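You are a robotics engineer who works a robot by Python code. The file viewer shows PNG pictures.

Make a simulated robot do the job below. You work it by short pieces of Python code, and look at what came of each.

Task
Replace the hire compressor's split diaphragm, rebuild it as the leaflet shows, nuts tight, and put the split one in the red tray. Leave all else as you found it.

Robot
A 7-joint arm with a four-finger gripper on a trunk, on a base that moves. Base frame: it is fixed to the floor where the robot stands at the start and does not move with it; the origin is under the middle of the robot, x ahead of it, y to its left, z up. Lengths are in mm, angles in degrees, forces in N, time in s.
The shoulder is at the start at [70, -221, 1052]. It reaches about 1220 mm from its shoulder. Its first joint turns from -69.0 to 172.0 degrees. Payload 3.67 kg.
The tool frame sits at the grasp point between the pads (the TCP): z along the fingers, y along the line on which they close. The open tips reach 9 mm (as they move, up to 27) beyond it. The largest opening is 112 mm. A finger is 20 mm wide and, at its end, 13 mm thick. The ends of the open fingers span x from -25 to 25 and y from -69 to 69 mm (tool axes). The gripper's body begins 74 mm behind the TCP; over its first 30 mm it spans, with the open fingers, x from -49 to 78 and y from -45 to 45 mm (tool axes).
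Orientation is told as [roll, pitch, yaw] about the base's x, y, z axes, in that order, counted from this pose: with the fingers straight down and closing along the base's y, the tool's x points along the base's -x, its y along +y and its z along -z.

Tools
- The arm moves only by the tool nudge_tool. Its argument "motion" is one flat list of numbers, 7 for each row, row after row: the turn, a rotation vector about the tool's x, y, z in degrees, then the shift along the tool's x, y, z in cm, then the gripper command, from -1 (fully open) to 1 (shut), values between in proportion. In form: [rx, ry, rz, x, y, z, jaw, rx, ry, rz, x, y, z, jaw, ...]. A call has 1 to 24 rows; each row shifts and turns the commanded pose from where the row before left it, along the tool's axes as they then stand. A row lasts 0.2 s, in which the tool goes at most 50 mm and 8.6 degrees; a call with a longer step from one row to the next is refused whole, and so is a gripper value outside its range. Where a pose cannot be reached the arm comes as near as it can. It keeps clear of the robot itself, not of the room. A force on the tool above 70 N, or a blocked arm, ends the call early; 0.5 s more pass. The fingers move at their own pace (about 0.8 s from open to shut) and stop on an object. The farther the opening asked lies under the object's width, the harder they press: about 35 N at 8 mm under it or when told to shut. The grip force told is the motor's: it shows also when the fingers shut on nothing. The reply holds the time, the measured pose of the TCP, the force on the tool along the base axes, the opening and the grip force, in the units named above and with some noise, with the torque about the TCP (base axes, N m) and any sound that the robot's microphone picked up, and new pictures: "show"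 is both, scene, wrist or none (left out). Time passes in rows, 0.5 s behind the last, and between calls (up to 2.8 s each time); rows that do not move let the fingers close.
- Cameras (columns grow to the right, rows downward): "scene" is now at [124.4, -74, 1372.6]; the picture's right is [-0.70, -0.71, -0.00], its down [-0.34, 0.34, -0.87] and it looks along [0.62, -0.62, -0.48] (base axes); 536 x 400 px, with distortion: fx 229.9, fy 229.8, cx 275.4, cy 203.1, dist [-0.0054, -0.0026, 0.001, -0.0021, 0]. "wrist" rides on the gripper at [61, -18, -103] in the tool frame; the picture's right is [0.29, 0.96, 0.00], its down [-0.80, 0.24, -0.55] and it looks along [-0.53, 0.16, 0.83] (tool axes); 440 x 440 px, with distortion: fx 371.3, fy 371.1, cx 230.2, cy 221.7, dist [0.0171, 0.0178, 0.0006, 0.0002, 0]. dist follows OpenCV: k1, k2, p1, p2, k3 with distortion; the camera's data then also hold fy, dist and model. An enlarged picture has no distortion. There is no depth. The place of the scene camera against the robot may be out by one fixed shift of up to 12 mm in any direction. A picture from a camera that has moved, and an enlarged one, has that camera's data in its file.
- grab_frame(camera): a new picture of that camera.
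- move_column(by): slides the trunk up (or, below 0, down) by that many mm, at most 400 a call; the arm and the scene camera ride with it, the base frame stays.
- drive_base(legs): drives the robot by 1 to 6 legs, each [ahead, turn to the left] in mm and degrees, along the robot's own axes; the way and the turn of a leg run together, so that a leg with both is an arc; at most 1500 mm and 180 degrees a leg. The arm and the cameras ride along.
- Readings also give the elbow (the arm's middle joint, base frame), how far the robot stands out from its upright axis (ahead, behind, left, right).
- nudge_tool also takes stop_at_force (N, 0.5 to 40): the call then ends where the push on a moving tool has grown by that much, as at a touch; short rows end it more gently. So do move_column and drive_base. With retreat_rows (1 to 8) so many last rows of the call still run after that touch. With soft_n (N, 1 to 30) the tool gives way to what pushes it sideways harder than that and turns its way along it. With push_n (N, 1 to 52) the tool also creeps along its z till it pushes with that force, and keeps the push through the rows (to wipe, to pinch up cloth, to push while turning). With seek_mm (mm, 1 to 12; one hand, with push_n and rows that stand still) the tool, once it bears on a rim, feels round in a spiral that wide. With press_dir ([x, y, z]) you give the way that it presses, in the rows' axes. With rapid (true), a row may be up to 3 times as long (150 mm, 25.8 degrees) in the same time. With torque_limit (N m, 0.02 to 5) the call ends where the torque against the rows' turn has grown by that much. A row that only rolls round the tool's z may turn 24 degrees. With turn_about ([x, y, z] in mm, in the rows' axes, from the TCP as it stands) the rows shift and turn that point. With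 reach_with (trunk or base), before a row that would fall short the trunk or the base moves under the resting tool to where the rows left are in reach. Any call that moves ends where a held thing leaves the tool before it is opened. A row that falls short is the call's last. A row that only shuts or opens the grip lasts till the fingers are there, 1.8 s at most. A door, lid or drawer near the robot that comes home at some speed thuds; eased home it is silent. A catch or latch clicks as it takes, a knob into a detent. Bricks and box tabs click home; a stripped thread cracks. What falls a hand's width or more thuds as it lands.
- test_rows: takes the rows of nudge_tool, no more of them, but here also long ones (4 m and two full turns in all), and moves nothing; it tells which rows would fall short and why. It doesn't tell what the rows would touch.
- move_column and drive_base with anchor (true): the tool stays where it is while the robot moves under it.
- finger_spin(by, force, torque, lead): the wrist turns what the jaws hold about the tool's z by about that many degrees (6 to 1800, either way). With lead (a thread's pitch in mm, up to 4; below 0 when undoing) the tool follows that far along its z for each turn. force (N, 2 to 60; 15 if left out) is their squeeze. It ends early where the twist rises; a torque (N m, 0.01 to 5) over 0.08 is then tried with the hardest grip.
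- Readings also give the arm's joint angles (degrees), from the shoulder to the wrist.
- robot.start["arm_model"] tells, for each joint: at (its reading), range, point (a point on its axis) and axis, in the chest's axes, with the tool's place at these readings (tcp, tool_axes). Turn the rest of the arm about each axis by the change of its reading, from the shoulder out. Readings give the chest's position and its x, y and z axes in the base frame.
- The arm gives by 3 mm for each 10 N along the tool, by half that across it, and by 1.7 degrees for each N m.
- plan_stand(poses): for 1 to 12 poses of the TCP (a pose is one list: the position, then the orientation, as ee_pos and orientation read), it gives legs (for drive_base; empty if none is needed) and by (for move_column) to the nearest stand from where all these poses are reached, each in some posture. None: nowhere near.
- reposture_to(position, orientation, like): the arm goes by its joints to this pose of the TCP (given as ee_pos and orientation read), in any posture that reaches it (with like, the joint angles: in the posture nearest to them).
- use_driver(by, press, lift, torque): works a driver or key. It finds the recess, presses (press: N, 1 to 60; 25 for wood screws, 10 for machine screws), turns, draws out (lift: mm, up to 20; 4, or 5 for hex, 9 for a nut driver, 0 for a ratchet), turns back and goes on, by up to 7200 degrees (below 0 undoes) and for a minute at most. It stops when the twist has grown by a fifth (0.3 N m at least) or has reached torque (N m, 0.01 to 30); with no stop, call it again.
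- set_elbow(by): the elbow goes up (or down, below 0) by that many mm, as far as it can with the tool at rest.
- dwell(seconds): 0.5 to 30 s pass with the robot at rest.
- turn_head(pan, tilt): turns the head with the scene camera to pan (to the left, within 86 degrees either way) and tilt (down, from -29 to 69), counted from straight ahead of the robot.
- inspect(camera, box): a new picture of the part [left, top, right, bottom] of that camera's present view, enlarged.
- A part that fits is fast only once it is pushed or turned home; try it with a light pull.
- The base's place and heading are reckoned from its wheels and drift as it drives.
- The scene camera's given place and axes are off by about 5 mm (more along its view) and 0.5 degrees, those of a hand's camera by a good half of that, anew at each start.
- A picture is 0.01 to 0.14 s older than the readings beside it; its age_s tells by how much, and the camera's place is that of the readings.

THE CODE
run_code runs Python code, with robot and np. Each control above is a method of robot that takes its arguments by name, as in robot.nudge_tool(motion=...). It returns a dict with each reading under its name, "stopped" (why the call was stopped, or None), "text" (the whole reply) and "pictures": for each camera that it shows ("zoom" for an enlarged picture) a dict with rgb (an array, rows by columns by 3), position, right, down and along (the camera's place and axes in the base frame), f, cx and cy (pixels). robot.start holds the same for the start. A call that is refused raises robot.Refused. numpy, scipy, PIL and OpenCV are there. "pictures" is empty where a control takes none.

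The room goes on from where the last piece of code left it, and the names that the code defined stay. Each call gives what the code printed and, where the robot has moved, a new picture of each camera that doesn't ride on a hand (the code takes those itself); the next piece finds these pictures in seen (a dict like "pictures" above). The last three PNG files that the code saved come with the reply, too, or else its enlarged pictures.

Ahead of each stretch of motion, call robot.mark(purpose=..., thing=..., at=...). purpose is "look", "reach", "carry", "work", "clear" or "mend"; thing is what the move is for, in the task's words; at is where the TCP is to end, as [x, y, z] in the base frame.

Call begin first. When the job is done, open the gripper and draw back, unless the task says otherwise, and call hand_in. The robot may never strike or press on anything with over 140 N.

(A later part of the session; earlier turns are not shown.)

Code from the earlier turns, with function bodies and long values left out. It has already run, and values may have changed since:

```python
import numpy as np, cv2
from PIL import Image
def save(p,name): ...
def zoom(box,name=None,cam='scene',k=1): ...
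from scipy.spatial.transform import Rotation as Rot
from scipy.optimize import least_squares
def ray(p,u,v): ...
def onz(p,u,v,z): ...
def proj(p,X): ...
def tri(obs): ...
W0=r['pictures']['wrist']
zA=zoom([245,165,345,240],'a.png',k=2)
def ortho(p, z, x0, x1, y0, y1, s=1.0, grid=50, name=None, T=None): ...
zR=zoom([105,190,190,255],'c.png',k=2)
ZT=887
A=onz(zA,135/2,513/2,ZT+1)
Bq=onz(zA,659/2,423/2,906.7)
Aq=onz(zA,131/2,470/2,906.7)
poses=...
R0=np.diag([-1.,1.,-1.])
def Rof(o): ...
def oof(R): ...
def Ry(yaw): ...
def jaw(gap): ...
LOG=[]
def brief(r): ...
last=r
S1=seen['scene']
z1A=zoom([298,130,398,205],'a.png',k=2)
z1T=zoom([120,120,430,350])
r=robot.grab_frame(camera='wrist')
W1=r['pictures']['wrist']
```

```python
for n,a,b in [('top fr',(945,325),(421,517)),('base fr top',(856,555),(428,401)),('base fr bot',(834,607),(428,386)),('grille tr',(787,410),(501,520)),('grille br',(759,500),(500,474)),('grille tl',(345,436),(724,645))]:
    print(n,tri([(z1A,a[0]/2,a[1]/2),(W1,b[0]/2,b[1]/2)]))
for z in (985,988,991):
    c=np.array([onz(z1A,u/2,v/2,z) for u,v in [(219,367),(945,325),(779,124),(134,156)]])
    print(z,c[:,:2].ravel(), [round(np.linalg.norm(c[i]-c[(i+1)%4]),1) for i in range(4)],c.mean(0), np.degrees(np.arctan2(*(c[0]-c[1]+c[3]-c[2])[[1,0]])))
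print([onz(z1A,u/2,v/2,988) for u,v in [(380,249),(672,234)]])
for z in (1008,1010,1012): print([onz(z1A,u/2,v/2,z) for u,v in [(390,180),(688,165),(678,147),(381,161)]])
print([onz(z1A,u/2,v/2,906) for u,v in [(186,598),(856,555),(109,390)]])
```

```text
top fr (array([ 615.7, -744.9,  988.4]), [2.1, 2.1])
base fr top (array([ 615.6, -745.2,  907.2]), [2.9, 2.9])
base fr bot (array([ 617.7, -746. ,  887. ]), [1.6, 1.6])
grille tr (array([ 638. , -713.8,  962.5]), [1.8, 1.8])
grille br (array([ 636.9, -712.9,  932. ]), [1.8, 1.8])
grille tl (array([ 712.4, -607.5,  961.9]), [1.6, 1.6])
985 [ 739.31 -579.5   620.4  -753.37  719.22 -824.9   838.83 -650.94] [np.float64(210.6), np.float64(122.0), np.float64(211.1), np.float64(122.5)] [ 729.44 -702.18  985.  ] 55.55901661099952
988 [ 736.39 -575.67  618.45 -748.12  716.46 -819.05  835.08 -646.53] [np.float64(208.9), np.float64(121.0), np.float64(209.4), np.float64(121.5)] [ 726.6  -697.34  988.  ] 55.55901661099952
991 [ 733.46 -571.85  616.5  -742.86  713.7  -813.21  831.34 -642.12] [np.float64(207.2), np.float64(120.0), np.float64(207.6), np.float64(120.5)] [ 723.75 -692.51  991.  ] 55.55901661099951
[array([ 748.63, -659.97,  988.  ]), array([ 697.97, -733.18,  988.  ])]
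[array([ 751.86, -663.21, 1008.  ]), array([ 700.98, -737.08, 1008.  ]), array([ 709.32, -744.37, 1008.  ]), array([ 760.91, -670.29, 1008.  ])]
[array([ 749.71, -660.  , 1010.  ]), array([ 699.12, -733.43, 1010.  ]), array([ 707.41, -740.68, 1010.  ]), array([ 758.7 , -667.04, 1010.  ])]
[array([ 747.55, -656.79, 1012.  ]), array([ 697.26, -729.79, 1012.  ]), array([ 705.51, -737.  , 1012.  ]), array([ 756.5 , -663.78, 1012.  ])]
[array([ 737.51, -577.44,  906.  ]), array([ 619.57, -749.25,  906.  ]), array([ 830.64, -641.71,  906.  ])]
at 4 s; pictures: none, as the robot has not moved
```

```python
from scipy.spatial.transform import Slerp
class C: pass
cmd=C(); cmd.p=np.array(last['ee_pos'],float); cmd.R=Rof(last['orientation']); cmd.g=112.
def sync(r=None):
    r=r or last
    cmd.p=np.array(r['ee_pos'],float); cmd.R=Rof(r['orientation'])
def path(pts,R1=None,gap=None,v=45.,w=7.5,blend=30.,rspan=(0,1),gspan=(0,1),p0=None,Ra=None,g0=None,nmin=1,ease=True):
    """poses along a polyline with rounded corners, eased in and out"""
    p0=cmd.p if p0 is None else np.array(p0,float); Ra=cmd.R if Ra is None else Ra; g0=cmd.g if g0 is None else g0
    R1=Ra if R1 is None else R1; gap=g0 if gap is None else gap
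    P=[p0]+[np.array(q,float) for q in pts]; D=[P[0]]
    for i in range(1,len(P)-1):
        a,b,c=P[i-1],P[i],P[i+1]; la,lc=np.linalg.norm(b-a),np.linalg.norm(c-b)
        bl=blend[i-1] if hasattr(blend,'__len__') else blend
        d=min(bl,la*(0.95 if i==1 else .5),lc*(0.95 if i==len(P)-2 else .5))
        s=b+(a-b)/max(la,1e-9)*d; e=b+(c-b)/max(lc,1e-9)*d
        for t in np.linspace(0,1,15): D.append((1-t)**2*s+2*t*(1-t)*b+t*t*e)
    D.append(P[-1]); D=np.array(D); S=np.r_[0,np.cumsum(np.linalg.norm(np.diff(D,axis=0),axis=1))]; L=S[-1]
    rv=Rot.from_matrix(Ra.T@R1).as_rotvec()
    for n in range(nmin,200):
        if ease and n>2:
            k=np.arange(n)+.5; wgt=np.minimum(1,np.minimum(k+.3,n-k)/2.2)
        else: wgt=np.ones(n)
        u=np.cumsum(wgt)/wgt.sum()
        ur=np.clip((u-rspan[0])/(rspan[1]-rspan[0]),0,1)
        if np.max(np.diff(np.r_[0,u]))*L<=v and np.max(np.diff(np.r_[0,ur]))*np.degrees(np.linalg.norm(rv))<=w: break
    ug=np.clip((u-gspan[0])/(gspan[1]-gspan[0]),0,1)
    return [(np.array([np.interp(a*L,S,D[:,j]) for j in range(3)]) if L>0 else p0.copy(),Ra@Rot.from_rotvec(rv*b).as_matrix(),g0+(gap-g0)*c) for a,b,c in zip(u,ur,ug)]
def rows(poses,p=None,R=None):
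    p=cmd.p if p is None else p; R=cmd.R if R is None else R; m=[]
    for q,Q,g in poses:
        m+=list(np.degrees(Rot.from_matrix(R.T@Q).as_rotvec()))+list(R.T@(q-p)/10)+[jaw(g)]; p,R=q,Q
    return [round(float(x),5) for x in m]
def run(poses,quiet=False,**kw):
    global last
    for i in range(0,len(poses),24):
        ch=poses[i:i+24]
        r=robot.nudge_tool(motion=rows(ch),**kw); last=r
        cmd.p,cmd.R,cmd.g=ch[-1][0].copy(),ch[-1][1].copy(),ch[-1][2]
        if not quiet or r['stopped']: brief(r)
        else: LOG.append({k:v for k,v in r.items() if k!='pictures'})
        if r['stopped']:
            sync(r); break
    if not quiet: print('    meas-cmd',np.array(r['ee_pos'])-cmd.p, np.degrees(Rot.from_matrix(Rof(r['orientation'])@cmd.R.T).as_rotvec()),len(poses),'rows')
    return r
def test(poses): print(robot.test_rows(motion=rows(poses[:24]))['text'])
def wrist(name=None,k=2):
    p=robot.grab_frame(camera='wrist')['pictures']['wrist']
    if name: Image.fromarray(p['rgb']).resize((440*k,440*k),Image.BICUBIC).save(name)
    return p
YC=55.5
ps=path([[726,-697,1068]],Ry(YC),gap=44)
test(ps)
robot.mark(purpose='reach',thing="the cover's handle",at=[726,-697,1018])
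r=run(ps)
W2=wrist('a.png')
```

```text
every row is in reach
t 7.0 pos [727.2, -697.1, 1069.7] ori [-0.1, 0.1, 55.6] F [0.1, 0.2, 0.2] T [-0.01, -0.01, -0.03] gap 44.4 gf 0.0 stop None
    joint angles: [159.3, 2.5, -30.7, 104.6, 10.0, -56.5, -107.2]
    joints allow a turn about the tool's z of: [100.0, -100.0]
    meas-cmd [ 1.2 -0.1  1.7] [-0.14 -0.03  0.1 ] 12 rows
at 7 s; pictures: scene, a.png
```

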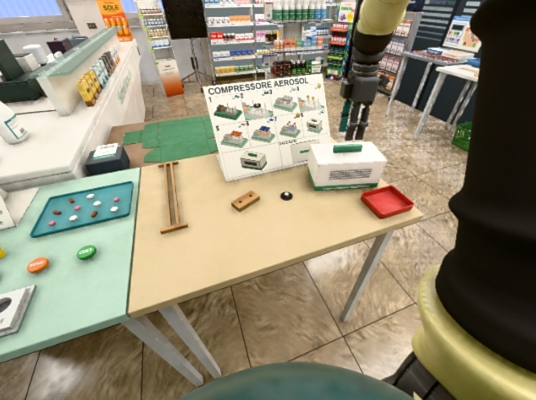

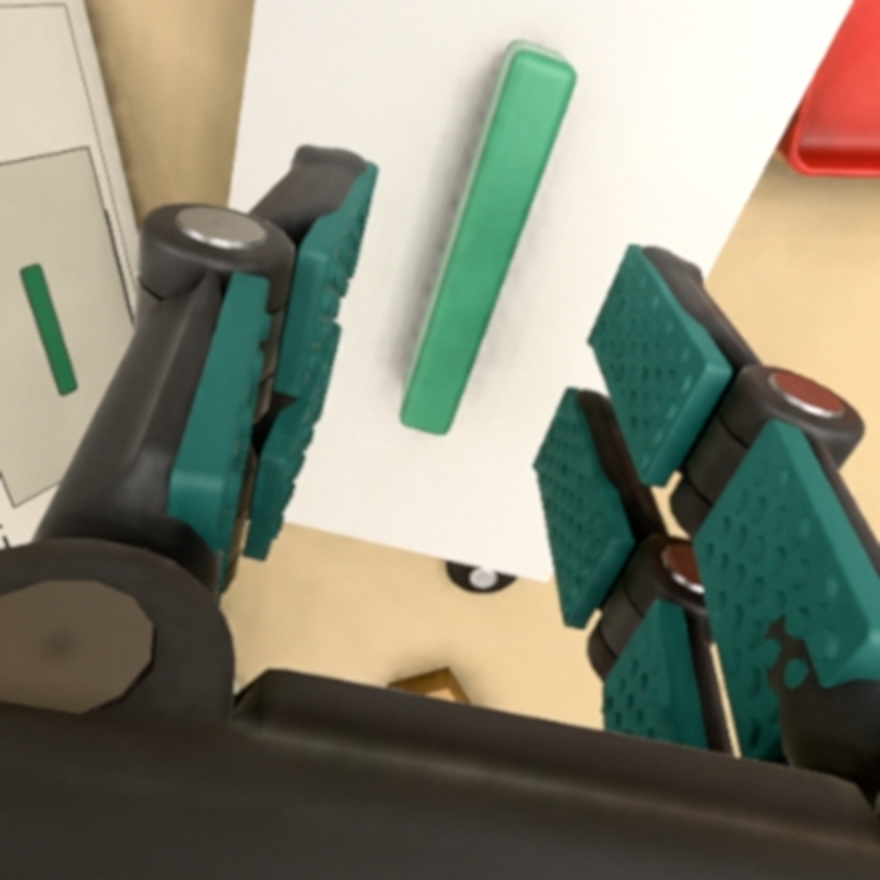

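```python
def toolcam(p,r):
    R=Rof(r['orientation']); t=np.array(r['ee_pos'])
    q=dict(p); q['position']=R.T@(np.array(p['position'])-t)
    for k in('right','down','along'): q[k]=R.T@np.array(p[k])
    return q
T2=toolcam(W2,last); np.set_printoptions(precision=4); print({k:T2[k] for k in('position','right','down','along')})
print({k:v for k,v in toolcam(W0,robot.start).items() if k in('position','right','down','along')}); np.set_printoptions(precision=2)
def ony(p,u,v,y):
    o,d=ray(p,u,v); return o+d*(y-o[1])/d[1]
for u,v in [(631,245),(589,341),(568,389),(535,466)]: print(ony(T2,u/2,v/2,22.2))
for u,v in [(845,339),(783,436),(752,482),(703,557)]: print(ony(T2,u/2,v/2,56))
for u,v in [(125,120),(120,254),(116,315),(113,412)]: print(ony(T2,u/2,v/2,-56))
z2a=zoom([250,110,390,250],'a.png',cam='wrist',k=2)
z2b=zoom([110,60,250,200],'b.png',cam='wrist',k=2)
z2s=zoom([320,100,395,156],'c.png',k=2)
```

```text
{'position': array([  59.3995,  -17.9433, -102.4653]), 'right': array([ 0.2873,  0.9579, -0.0002]), 'down': array([-0.7979,  0.2393, -0.5532]), 'along': array([-0.5298,  0.1591,  0.833 ])}
{'position': array([  61.1,  -17.7, -103. ]), 'right': array([0.2876, 0.9577, 0.    ]), 'down': array([-0.7967,  0.2393, -0.555 ]), 'along': array([-0.5316,  0.1595,  0.8319])}
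[27.39 22.2  22.56]
[ 8.5 22.2 22.6]
[-2.14 22.2  22.63]
[-20.89  22.2   22.3 ]
[27.09 56.    6.36]
[ 7.94 56.    6.09]
[-2.67 56.    6.39]
[-21.86  56.     6.57]
[ 27.44 -56.     6.83]
[  7.88 -56.     7.02]
[ -2.2  -56.     6.49]
[-21.26 -56.     7.2 ]
at 7 s; pictures: a.png, b.png, c.png
```

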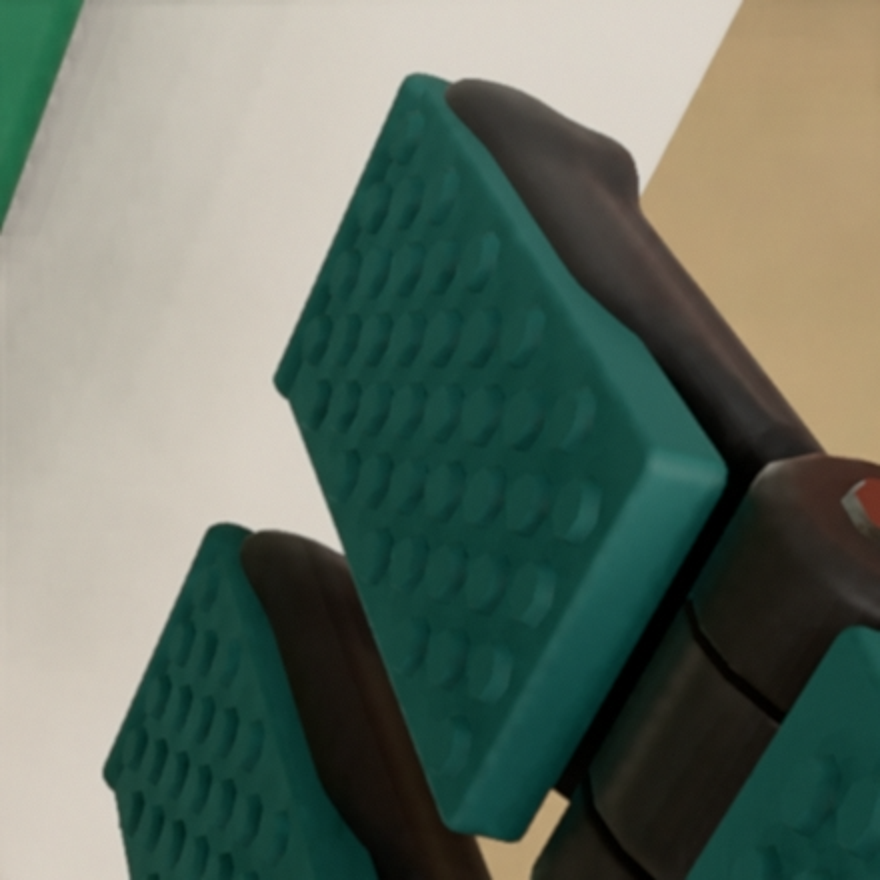

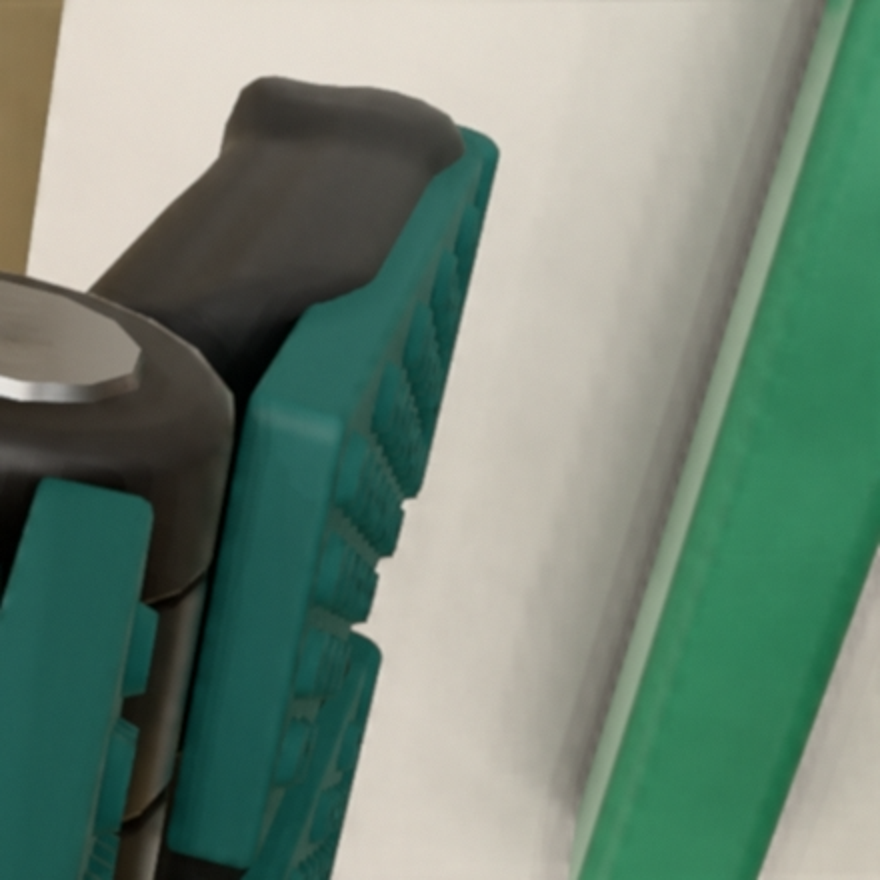

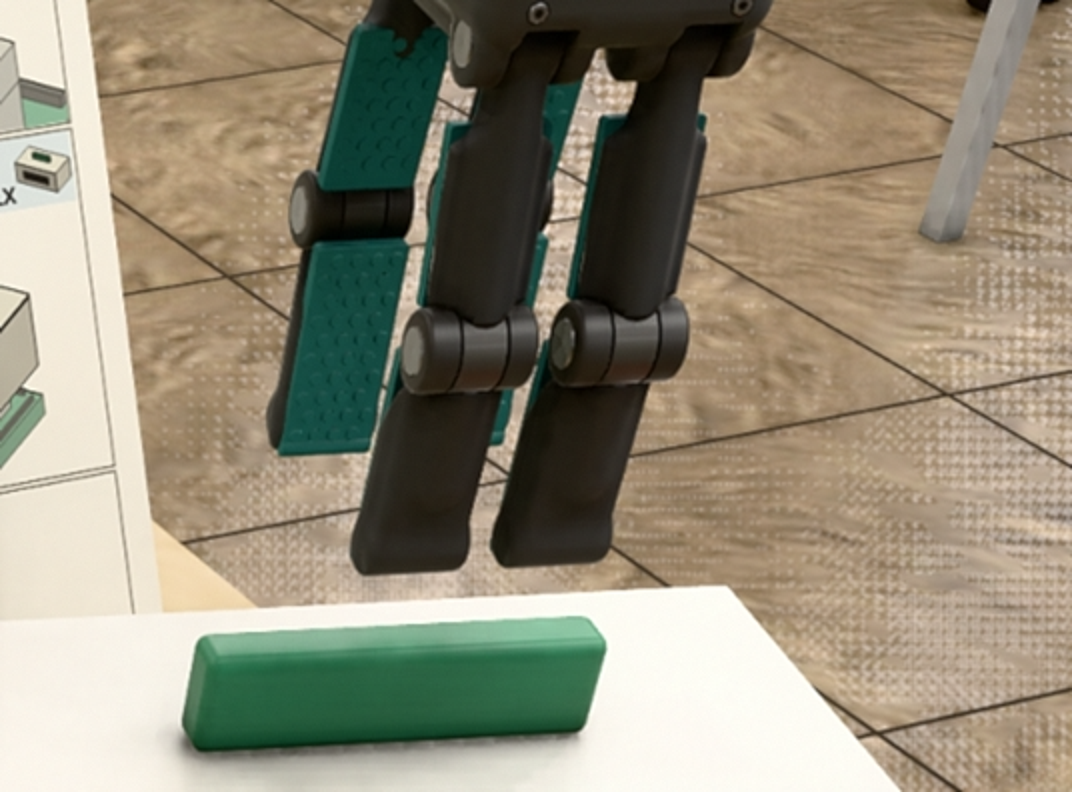

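```python
rr=robot.grab_frame(camera='wrist'); print([k for k in rr]); print(rr['text'])
CP=np.array([61.1,-17.8,-103.]); 
al=-CP/np.linalg.norm(CP)
CR=np.array([[0.2876,0.9577,0],[-0.7967,0.2393,-0.555],[-0.5316,0.1595,0.8319]]).T
U,_,Vt=np.linalg.svd(CR); CR=U@Vt
def camR(p):
    M=np.array([p['right'],p['down'],p['along']],float).T; U,_,Vt=np.linalg.svd(M); return U@Vt
def toolpose(p):
    R=camR(p)@CR.T; return np.array(p['position'])-R@CP,R
for i in range(4):
    t,R=toolpose(wrist()); print(t,oof(R))
def tcam(p,x):
    q=dict(p); M=Rot.from_rotvec(np.radians(x[3:6])).as_matrix()@CR
    q['position']=CP+x[:3]; q['right'],q['down'],q['along']=M.T; return q
obsF=[(W0,0,1,1,1,(845,339)),(W0,0,1,1,0,(783,436)),(W0,0,1,-1,0,(752,482)),(W0,0,1,-1,1,(703,557)),
      (W0,0,-1,1,1,(125,120)),(W0,0,-1,1,0,(120,254)),(W0,0,-1,-1,0,(116,315)),(W0,0,-1,-1,1,(113,412)),
      (z2a,1,1,1,1,(405,73)),(z2a,1,1,1,0,(272,381)),(z2a,1,1,-1,0,(210,523)),(z2a,1,1,-1,1,(101,775)),
      (z2b,1,-1,1,1,(501,142)),(z2b,1,-1,1,0,(418,497)),(z2b,1,-1,-1,0,(384,648))]
def resF(x):
    out=[]
    for p,gi,sy,sx,outer,(u,v) in obsF:
        X=[sx*(x[7] if outer else x[8]),sy*((56,22.1)[gi]+x[6]),x[9+gi]]
        q=tcam(p,x)
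        if p is not W0:   # enlarged pictures keep the camera's axes
            pass
        out+=list((proj(q,X)[0]-np.array([u,v])/2)*371/p['f']/0.6)
    out+=list(x[:3]/3)+list(x[3:6]/.3)+[(x[6]-.6)/.5,(x[7]-25)/.4,(x[8]-5)/.4,(x[9]-9)/1.]
    return np.array(out)
s=least_squares(resF,np.r_[np.zeros(6),.6,25,5,9,25]); print(s.x, np.abs(s.fun).max()); print(np.sqrt(np.diag(np.linalg.inv(s.jac.T@s.jac)))); print(s.fun)
WX=s.x[:6].copy()
```

```text
['stopped', 'text', 'taken', 'pictures']
taken
[ 728.2  -695.99 1069.03] [-0.12  0.22 55.58]
[ 728.2  -695.99 1069.03] [-0.12  0.22 55.58]
[ 728.2  -695.99 1069.03] [-0.12  0.22 55.58]
[ 728.2  -695.99 1069.03] [-0.12  0.22 55.58]
[-4.02  0.58  2.57  0.38 -0.08 -0.05  0.02 24.58  5.09  8.71 25.62] 2.090619786447173
[0.47 0.56 1.03 0.21 0.23 0.1  0.15 0.11 0.08 0.95 1.01]
[ 0.11 -0.5  -1.47 -0.    0.03 -0.96 -0.52  0.35 -0.18  0.27 -0.53 -0.13  0.58 -0.96 -0.87  2.06  0.75  0.51  0.39  0.52  0.28  0.82  0.71 -0.71
 -0.02  0.9   0.85 -2.09  0.11 -0.05 -1.34  0.19  0.86  1.27 -0.26 -0.16 -1.17 -1.06  0.21 -0.29]
at 7 s; pictures: none, as the robot has not moved
```

```python
last=robot.dwell(seconds=0.5); brief(last); print(last['chest position'],last['chest axes'],last['robot x, y, heading'],last['trunk travel left (down, up)'])
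t,R=toolpose(wrist()); print(t,oof(R))
def fixw(p):
    t,R=toolpose(p); q=tcam(p,WX); q['position']=t+R@q['position']
    for k in('right','down','along'): q[k]=R@q[k]
    q['tool']=(t,R); return q
W2c=fixw(W2)
for z in (1008,1010,1012):
    c=np.array([onz(W2c,u/2,v/2,z) for u,v in [(513,42),(578,65),(446,437),(399,425)]]); print(z,c[:,:2].ravel(),c.mean(0),np.linalg.norm(c[0]+c[1]-c[2]-c[3])/2,np.degrees(np.arctan2(*(c[2]+c[3]-c[0]-c[1])[[1,0]])))
print(tri([(W2c,483/2,578/2),(z1T,*proj(z1T,[786,-499,887])[0])]))
# finger tips seen by the scene camera
for q in [(-24.6,-22.1,25.6),(-5.1,-22.1,25.6),(5.1,-22.1,25.6)]: print(proj(z2s,t+R@np.array(q))*2)
print(tri([(W2c,548/2,582/2),(z1A,219/2,367/2)]))
```

```text
t 7.5 pos [727.2, -697.5, 1069.4] ori [-0.1, 0.1, 55.6] F [0.0, 0.1, -0.9] T [0.01, -0.01, 0.01] gap 44.4 gf 0.1 stop None
    mean force: [-0.19, 0.11, 0.27]
    joint angles: [159.3, 2.5, -30.7, 104.5, 10.0, -56.5, -107.2]
[262.6, -38.0, 1050.7] [[0.9596, -0.2814, -0.0001], [0.2814, 0.9596, 0.0004], [0.0, -0.0004, 1.0]] [266.9, -36.6, -16.4] [-500.0, 340.0]
[ 728.13 -696.49 1068.73] [-0.13  0.22 55.57]
1008 [ 706.22 -735.79  695.24 -728.18  746.71 -654.03  757.09 -661.13] [ 726.32 -694.79 1008.  ] 90.30215154429828 55.483738050001996
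1010 [ 706.27 -736.    695.43 -728.48  746.26 -655.25  756.51 -662.26] [ 726.12 -695.5  1010.  ] 89.18536766410531 55.48373805000197
1012 [ 706.32 -736.2   695.61 -728.78  745.81 -656.47  755.93 -663.39] [ 725.92 -696.21 1012.  ] 88.06858378391244 55.48373805000195
(array([ 782.2, -495.6,  891. ]), [0.3, 0.3])
[[281.9  460.93]]
[[369.56 456.53]]
[[415.27 454.23]]
(array([ 736.9, -576.4,  987.4]), [0.0, 0.0])
at 7 s; pictures: scene
```

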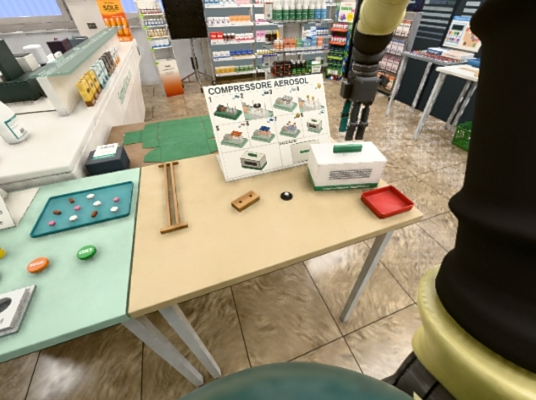

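```python
def grip(g,n=1,**kw):
    return run([(cmd.p.copy(),cmd.R.copy(),g)]*n,**kw)
r=run(path([[724.3,-696.0,1017]],gap=26,v=30))
W3=fixw(wrist('a.png')); print(W3['tool'][0],oof(W3['tool'][1]))
r=grip(0)
COVER=(cmd.p.copy(),cmd.R.copy()); COVERr=r
W4=fixw(wrist('b.png')); print(W4['tool'][0],oof(W4['tool'][1]))
z4=zoom([298,115,398,190],'c.png',k=2)
```

```text
t 8.4 pos [725.8, -694.4, 1016.8] ori [-0.1, 0.0, 55.5] F [0.2, -0.3, -0.8] T [-0.06, 0.0, -0.04] gap 26.1 gf 0.0 stop None
    joint angles: [156.6, 3.9, -29.7, 107.4, 10.6, -50.7, -107.6]
    joints allow a turn about the tool's z of: [110.0, -120.0]
    meas-cmd [ 1.5  1.6 -0.2] [-0.06 -0.08  0.  ] 2 rows
[ 725.77 -694.98 1016.82] [-0.08  0.05 55.63]
t 9.2 pos [725.3, -696.0, 1016.1] ori [0.0, 0.0, 55.5] F [-0.3, -0.3, 2.3] T [-0.45, 0.4, 0.02] gap 14.2 gf 34.9 stop None
    mean force: [0.06, -0.02, 0.22]
    joint angles: [156.5, 4.0, -29.8, 107.3, 10.6, -50.8, -107.6]
    joints allow a turn about the tool's z of: [110.0, -120.0]
    meas-cmd [ 1.   0.  -0.9] [0. 0. 0.] 1 rows
[ 726.4  -695.9  1016.84] [ 0.03  0.07 55.61]
at 9 s; pictures: scene, a.png, b.png, c.png
```

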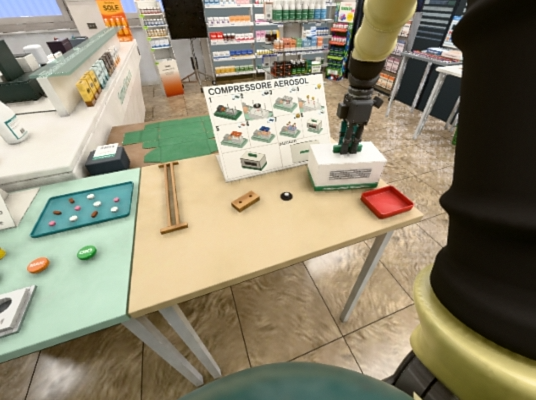

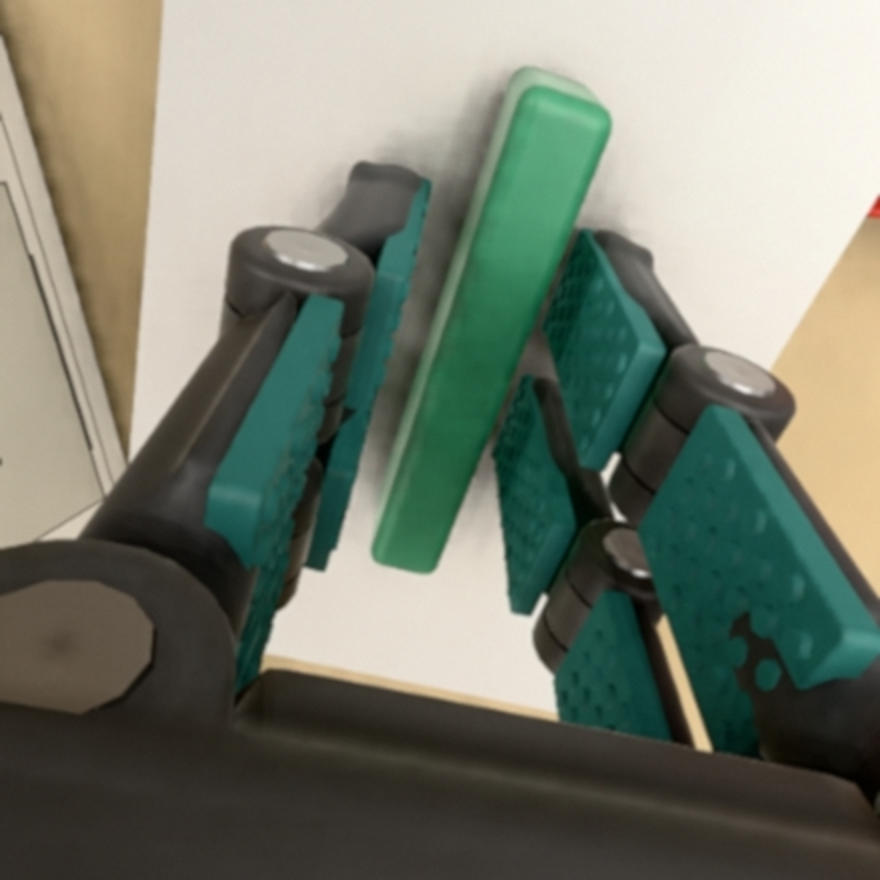

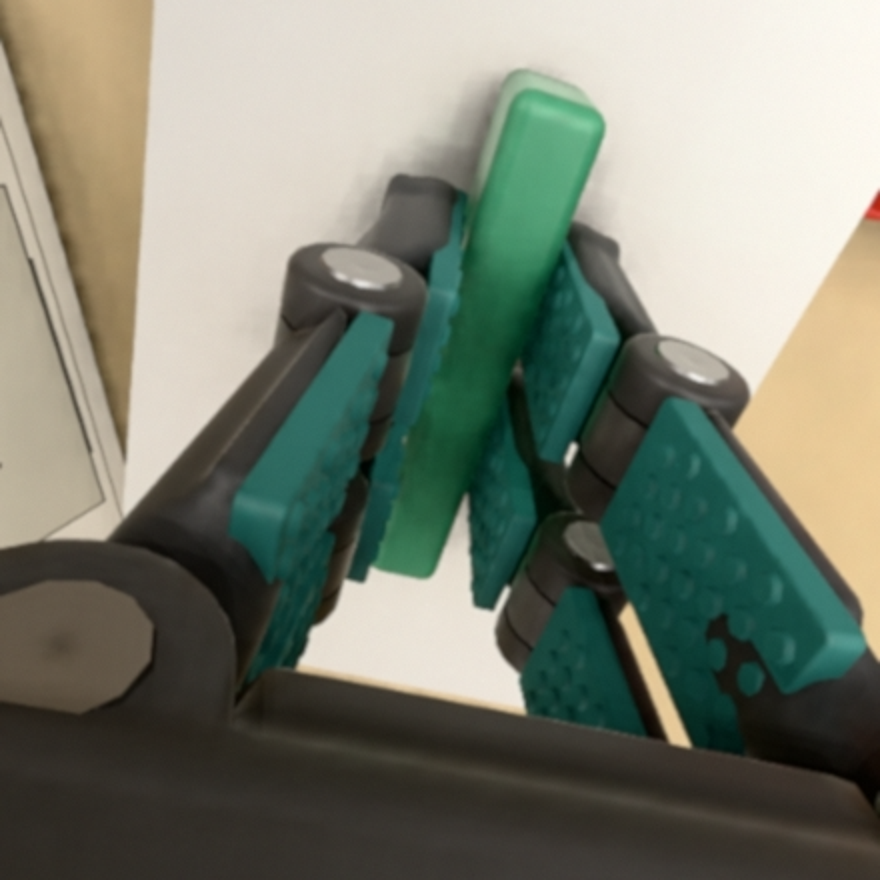

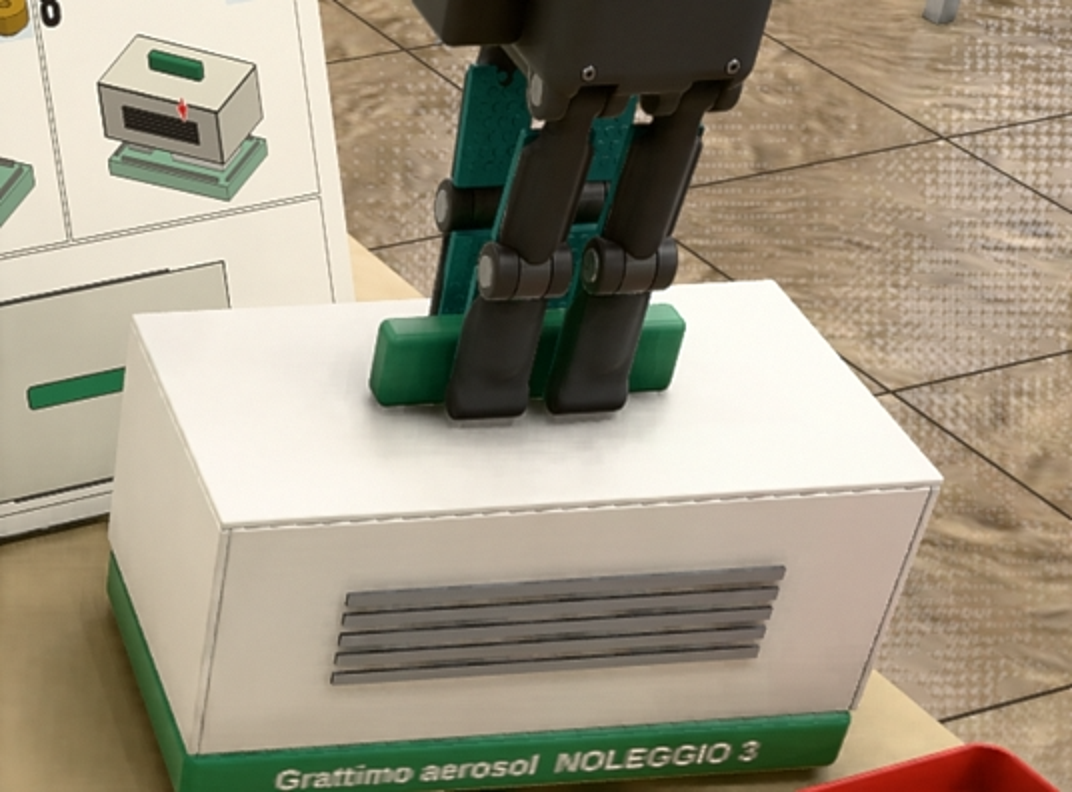

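```python
robot.mark(purpose='carry',thing="the compressor's cover, to a free place on the bench",at=[743,-175,997])
r=run(path([cmd.p+[0,0,14]],v=5),stop_at_force=15)
zoom([298,115,398,205],'a.png',k=2);
```

```text
t 10.8 pos [726.2, -696.5, 1030.9] ori [-0.1, 0.0, 55.5] F [-0.6, -0.8, -3.0] T [-0.03, -0.04, -0.01] gap 14.2 gf 35.0 stop None
    joint angles: [157.3, 3.3, -30.3, 106.7, 10.9, -52.3, -108.0]
    joints allow a turn about the tool's z of: [110.0, -120.0]
    meas-cmd [ 1.9 -0.5 -0.1] [-0.06 -0.08  0.  ] 5 rows
at 11 s; pictures: scene, a.png
```

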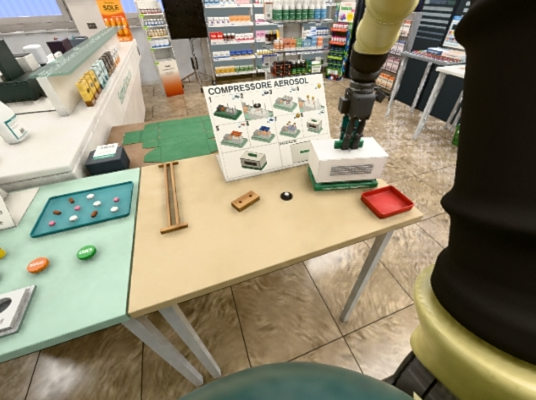

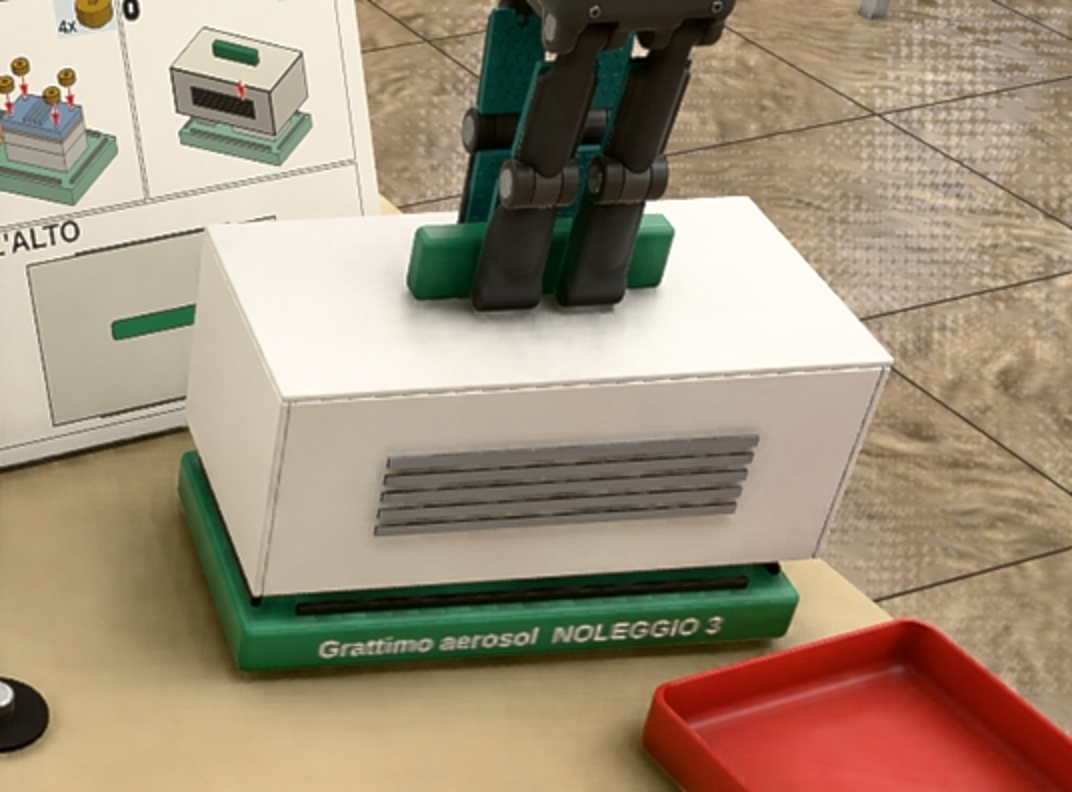

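```python
CPARK=np.array([743,-175,997.])
ps=path([[724.3,-696,1135],[743,-175,1105],[743,-175,1004]],Ry(71.5),blend=[30,70],rspan=(.2,.8))
print(len(ps)); test(ps)
r=run(ps)
r=run(path([[743,-175,993]],v=3,ease=False),stop_at_force=4)
```

```text
18
every row is in reach
t 19.5 pos [743.7, -175.4, 1006.3] ori [0.1, -0.2, 71.6] F [0.1, -0.1, -2.1] T [0.03, 0.02, -0.02] gap 14.2 gf 34.8 stop None
    joint angles: [141.2, 26.6, 59.6, 126.7, -52.4, -64.4, -9.2]
    joints allow a turn about the tool's z of: [230.0, -180.0]
    meas-cmd [ 0.7 -0.4  2.3] [0.22 0.03 0.1 ] 18 rows
t 20.8 pos [743.5, -176.5, 993.1] ori [0.1, -0.3, 71.6] F [-0.8, -0.6, -3.1] T [-0.01, -0.02, 0.03] gap 14.2 gf 34.6 stop None
    joint angles: [140.7, 26.2, 58.6, 127.3, -53.6, -62.9, -8.7]
    joints allow a turn about the tool's z of: [230.0, -180.0]
    meas-cmd [ 0.5 -1.5  0.1] [ 0.32 -0.    0.1 ] 4 rows
at 21 s; pictures: scene
```

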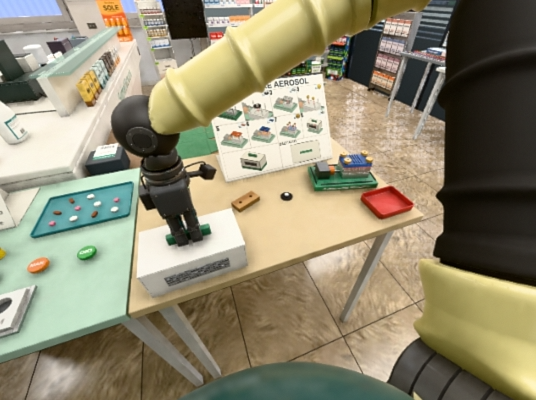

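```python
z5=zoom([125,205,255,302],'a.png',k=2)
z5c=zoom([305,140,381,197],'b.png',k=2)
t,R=toolpose(wrist('c.png')); print(t,oof(R))
```

```text
[ 744.55 -177.12  994.2 ] [-0.02 -0.29 71.64]
at 21 s; pictures: a.png, b.png, c.png
```

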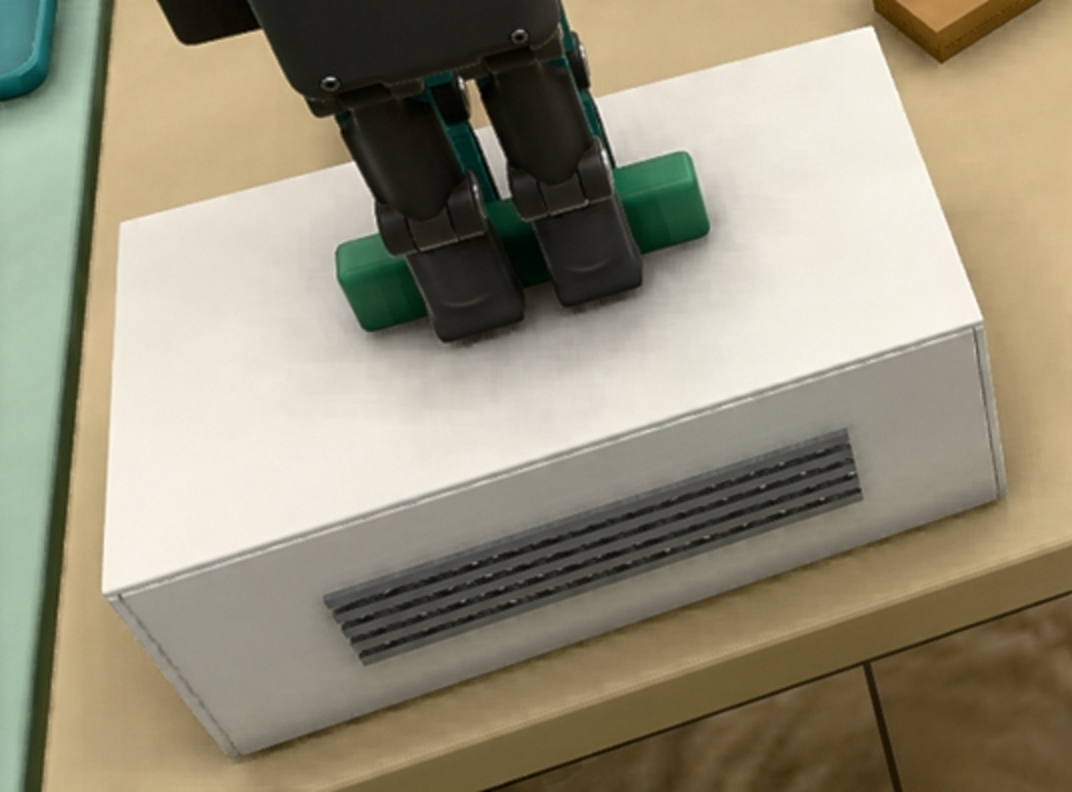

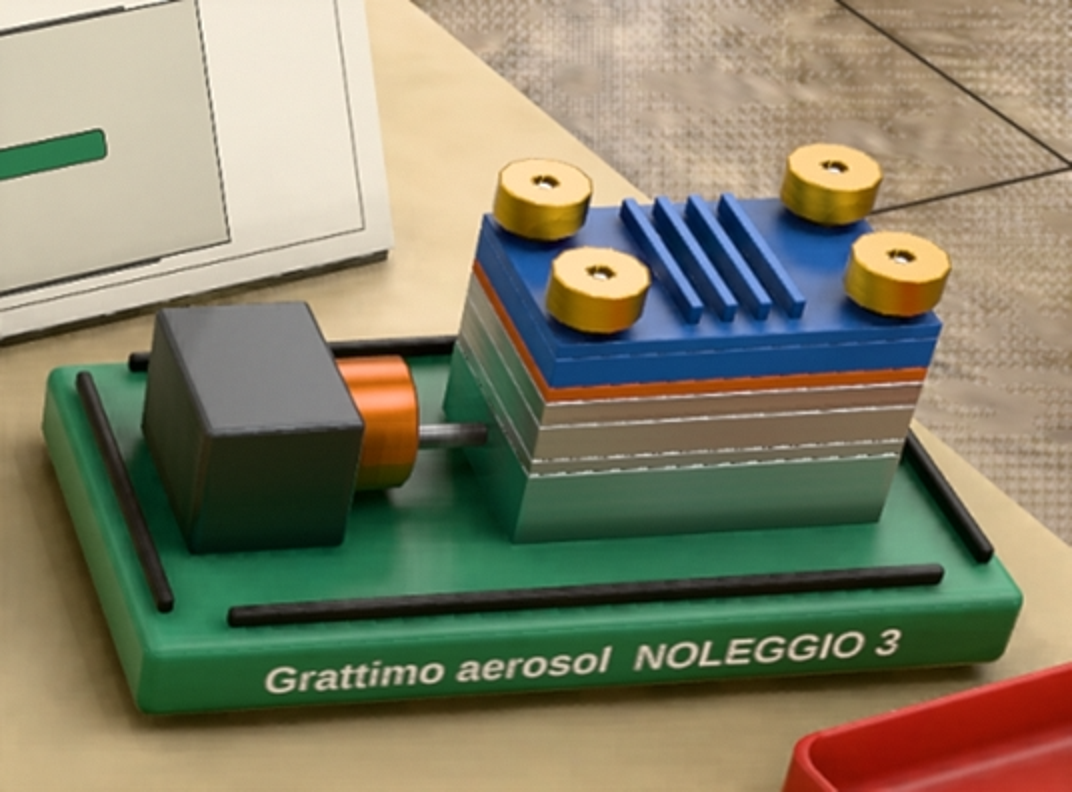

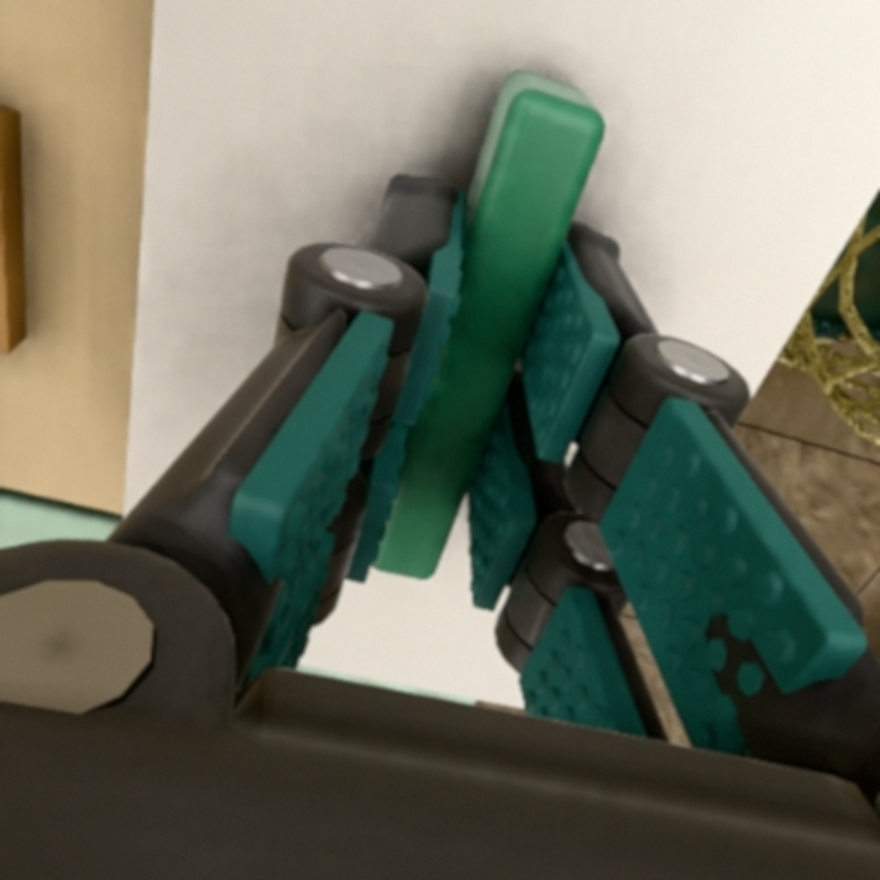

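```python
r=run(path([[743,-175,985]],v=2,ease=False),stop_at_force=4)
```

```text
t 22.1 pos [742.2, -175.0, 991.6] ori [0.0, -0.1, 71.6] F [-0.2, -0.1, -2.1] T [-0.04, 0.0, -0.03] gap 14.2 gf 34.8 stop stopped in row 4: the force on the tool changed by as much as was asked; the commanded pose now lies on the row's line, as far along as the tool got
    joint angles: [140.7, 25.9, 58.4, 127.4, -53.7, -62.7, -8.6]
    joints allow a turn about the tool's z of: [230.0, -180.0]
    stopped in row 4: the force on the tool changed by as much as was asked; the commanded pose now lies on the row's line, as far along as the tool got
    meas-cmd [0. 0. 0.] [0. 0. 0.] 4 rows
at 22 s; pictures: scene
```

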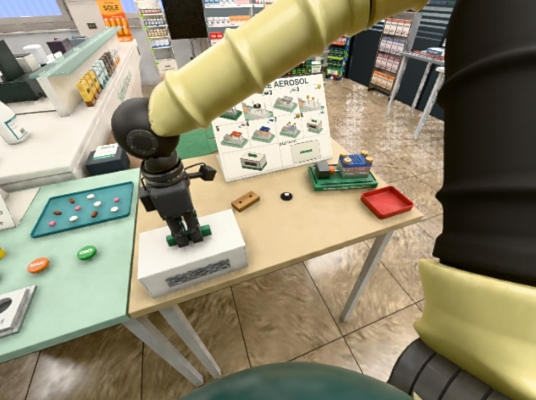

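```python
cmd.p=np.array([743,-175,991.2]); cmd.R=Ry(71.5); CPARK=cmd.p.copy()
def run(poses,quiet=False,**kw):
    global last
    import re
    for i in range(0,len(poses),24):
        ch=poses[i:i+24]; p0=cmd.p.copy(); Rs=cmd.R.copy()
        r=robot.nudge_tool(motion=rows(ch),**kw); last=r
        cmd.p,cmd.R,cmd.g=ch[-1][0].copy(),ch[-1][1].copy(),ch[-1][2]
        if not quiet or r['stopped']: brief(r)
        else: LOG.append({k:v for k,v in r.items() if k!='pictures'})
        if r['stopped']:
            m=re.search(r'row (\d+)',r['stopped'])
            if m and "on the row's line" in r['stopped']:
                k=int(m.group(1))-1; a=p0 if k==0 else ch[k-1][0]; b=ch[k][0]; d=(b-a)/max(np.linalg.norm(b-a),1e-9)
                cmd.p=a+d*((np.array(r['ee_pos'])-a)@d); cmd.R=ch[k][1].copy(); cmd.g=ch[k][2]
            else: sync(r)
            break
    if not quiet: print('    cmd',cmd.p,'meas-cmd',np.array(r['ee_pos'])-cmd.p, np.degrees(Rot.from_matrix(Rof(r['orientation'])@cmd.R.T).as_rotvec()),len(poses),'rows')
    return r
OC=np.array([726.3,-696.0,0]); UC=Ry(YC)[:,0]; VC=Ry(YC)[:,1]
def toC(X): X=np.array(X)-OC; return np.array([X@UC,X@VC,X[2]])
def frC(u,v,z): return OC+u*UC+v*VC+[0,0,z]
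def onv(p,u,v,vv):
    o,d=ray(p,u,v); return o+d*(vv-(o-OC)@VC)/(d@VC)
print('base top',[toC(onz(z5c,u/2,v/2,906.5)) for u,v in [(146,650),(1022,592),(50,368)]])
b=[toC(onz(z5c,u/2,v/2,906.5)) for u,v in [(512,542),(878,521),(444,413)]]; print('block bottom',b)
vv=(b[0][1]+b[1][1])/2
for n,l,r_ in [('block top',(530,475),(896,453)),('',(534,462),(900,440)),('plate line',(540,425),(914,404)),('plate top',(545,402),(922,381)),('gasket top',(549,388),(927,367)),('head top',(558,344),(942,323))]:
    print(n,toC(onv(z5c,l[0]/2,l[1]/2,vv)),toC(onv(z5c,r_[0]/2,r_[1]/2,vv)))
for z in (972,975,978):
    print(z,[toC(onz(z5c,u/2,v/2,z))[:2] for u,v in [(600,272),(900,256),(833,166),(545,181)]], np.linalg.norm(onz(z5c,552/2,272/2,z)-onz(z5c,651/2,272/2,z)))
z5n=zoom([336,148,376,178],'a.png',k=2)
```

```text
base top [array([-104.6 ,   58.78,  906.5 ]), array([102.43,  57.99, 906.5 ]), array([-102.31,  -57.67,  906.5 ])]
block bottom [array([ -9.04,  26.92, 906.5 ]), array([ 80.41,  27.54, 906.5 ]), array([ -8.85, -27.67, 906.5 ])]
block top [ -8.68  27.23 925.84] [ 79.51  27.23 925.84]
 [ -8.46  27.23 929.47] [ 79.44  27.23 929.5 ]
plate line [ -9.12  27.23 939.74] [ 79.97  27.23 939.45]
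plate top [ -9.23  27.23 946.01] [ 80.07  27.23 945.73]
gasket top [ -9.07  27.23 949.78] [ 80.16  27.23 949.52]
head top [ -9.4   27.23 961.5 ] [ 80.28  27.23 961.26]
972 [array([ 2.24, 15.01]), array([72.36, 15.26]), array([ 72.99, -25.5 ]), array([  2.91, -25.62])] 22.338263201985654
975 [array([-0.04, 19.75]), array([69.52, 19.99]), array([ 70.15, -20.45]), array([  0.62, -20.57])] 22.161209596685886
978 [array([-2.32, 24.48]), array([66.69, 24.72]), array([ 67.31, -15.4 ]), array([ -1.66, -15.51])] 21.98415599138613
at 22 s; pictures: a.png
```

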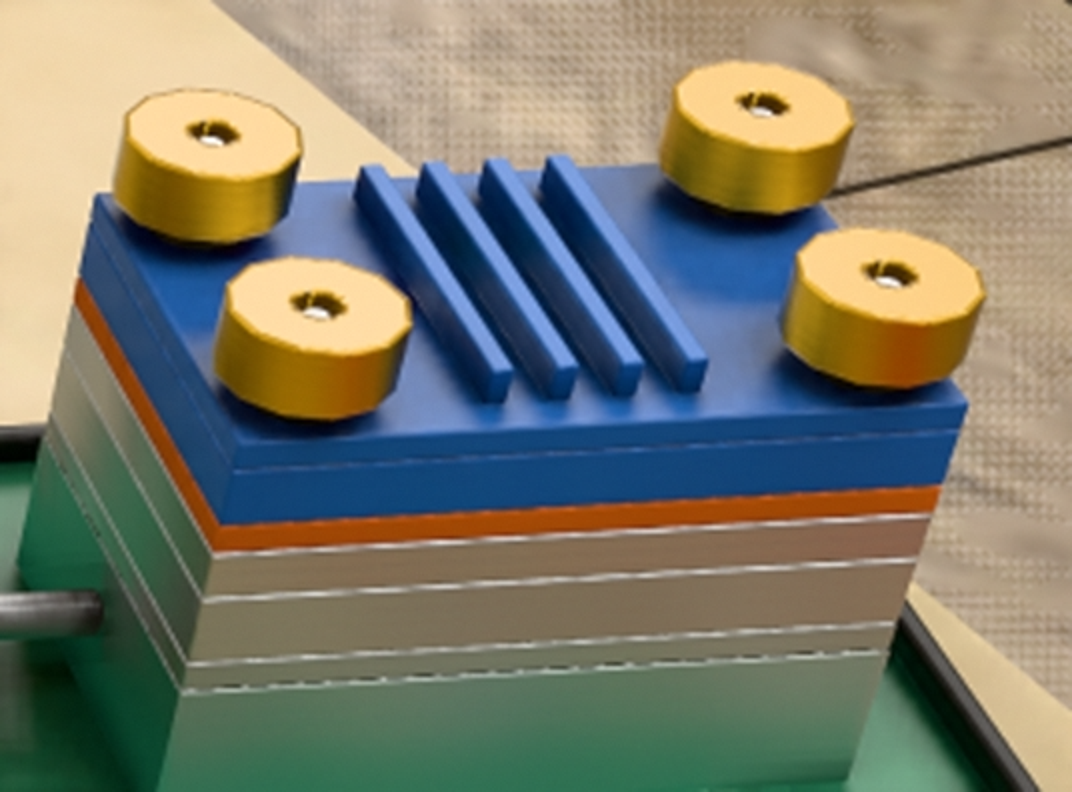

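```python
NUT={1:frC(0.5,20,975),2:frC(70.5,20,975),3:frC(70.5,-20,975),4:frC(0.5,-20,975)}
def at(P,yaw,off,z):  # TCP so that the point P lies at tool x = off
    R=Ry(yaw); q=np.array([P[0],P[1],z],float)-R[:,0]*off; return q,R
ps=[(cmd.p+[0,0,60],cmd.R,40),(*at(NUT[4],-10,16,1040),40),(*at(NUT[4],-95,16,1040),40),(*at(NUT[4],-95,16,994),40),(*at(NUT[4],25,16,994),40),(*at(NUT[4],-95,16,994),40),(*at(NUT[4],-190,16,994),40),(*at(NUT[4],-50,16,994),40),(*at(NUT[4],90,16,994),40)]
test(ps)
```

```text
every row is in reach
at 22 s; pictures: scene
```

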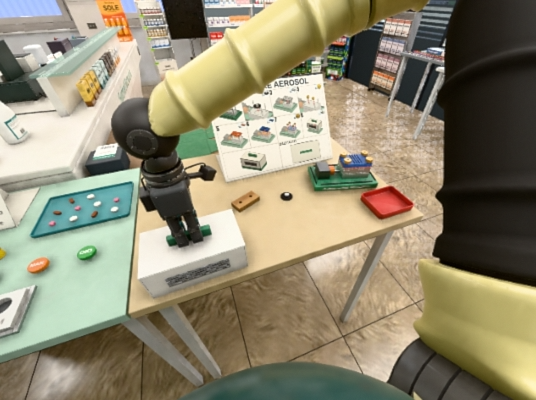

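```python
robot.mark(purpose='clear',thing="the compressor's cover",at=list(cmd.p+[0,0,45]))
r=grip(30,quiet=True)
q,R=at(NUT[4],-95,16,1030)
robot.mark(purpose='reach',thing='the back left nut',at=list(at(NUT[4],-95,16,994)[0]))
ps=path([cmd.p+[0,0,55],[q[0],q[1],1050],q],R,gap=50,blend=[25,20],rspan=(.06,.98),gspan=(.1,.6),w=8.5); print(len(ps))
r=run(ps)
W6=fixw(wrist('a.png')); print(W6['tool'][0],oof(W6['tool'][1]))
```

```text
24
t 27.8 pos [741.2, -723.2, 1029.9] ori [0.2, 0.1, -94.8] F [0.0, 0.4, 0.2] T [-0.02, -0.01, 0.01] gap 49.8 gf 0.1 stop None
    joint angles: [165.4, 42.4, 0.7, 102.2, -45.3, -66.8, 87.9]
    joints allow a turn about the tool's z of: [170.0, -270.0]
    cmd [ 741.1  -723.68 1030.  ] meas-cmd [ 0.1   0.48 -0.1 ] [ 0.08 -0.21  0.2 ] 24 rows
[ 741.98 -723.61 1029.66] [  0.15   0.26 -94.75]
at 28 s; pictures: scene, a.png
```

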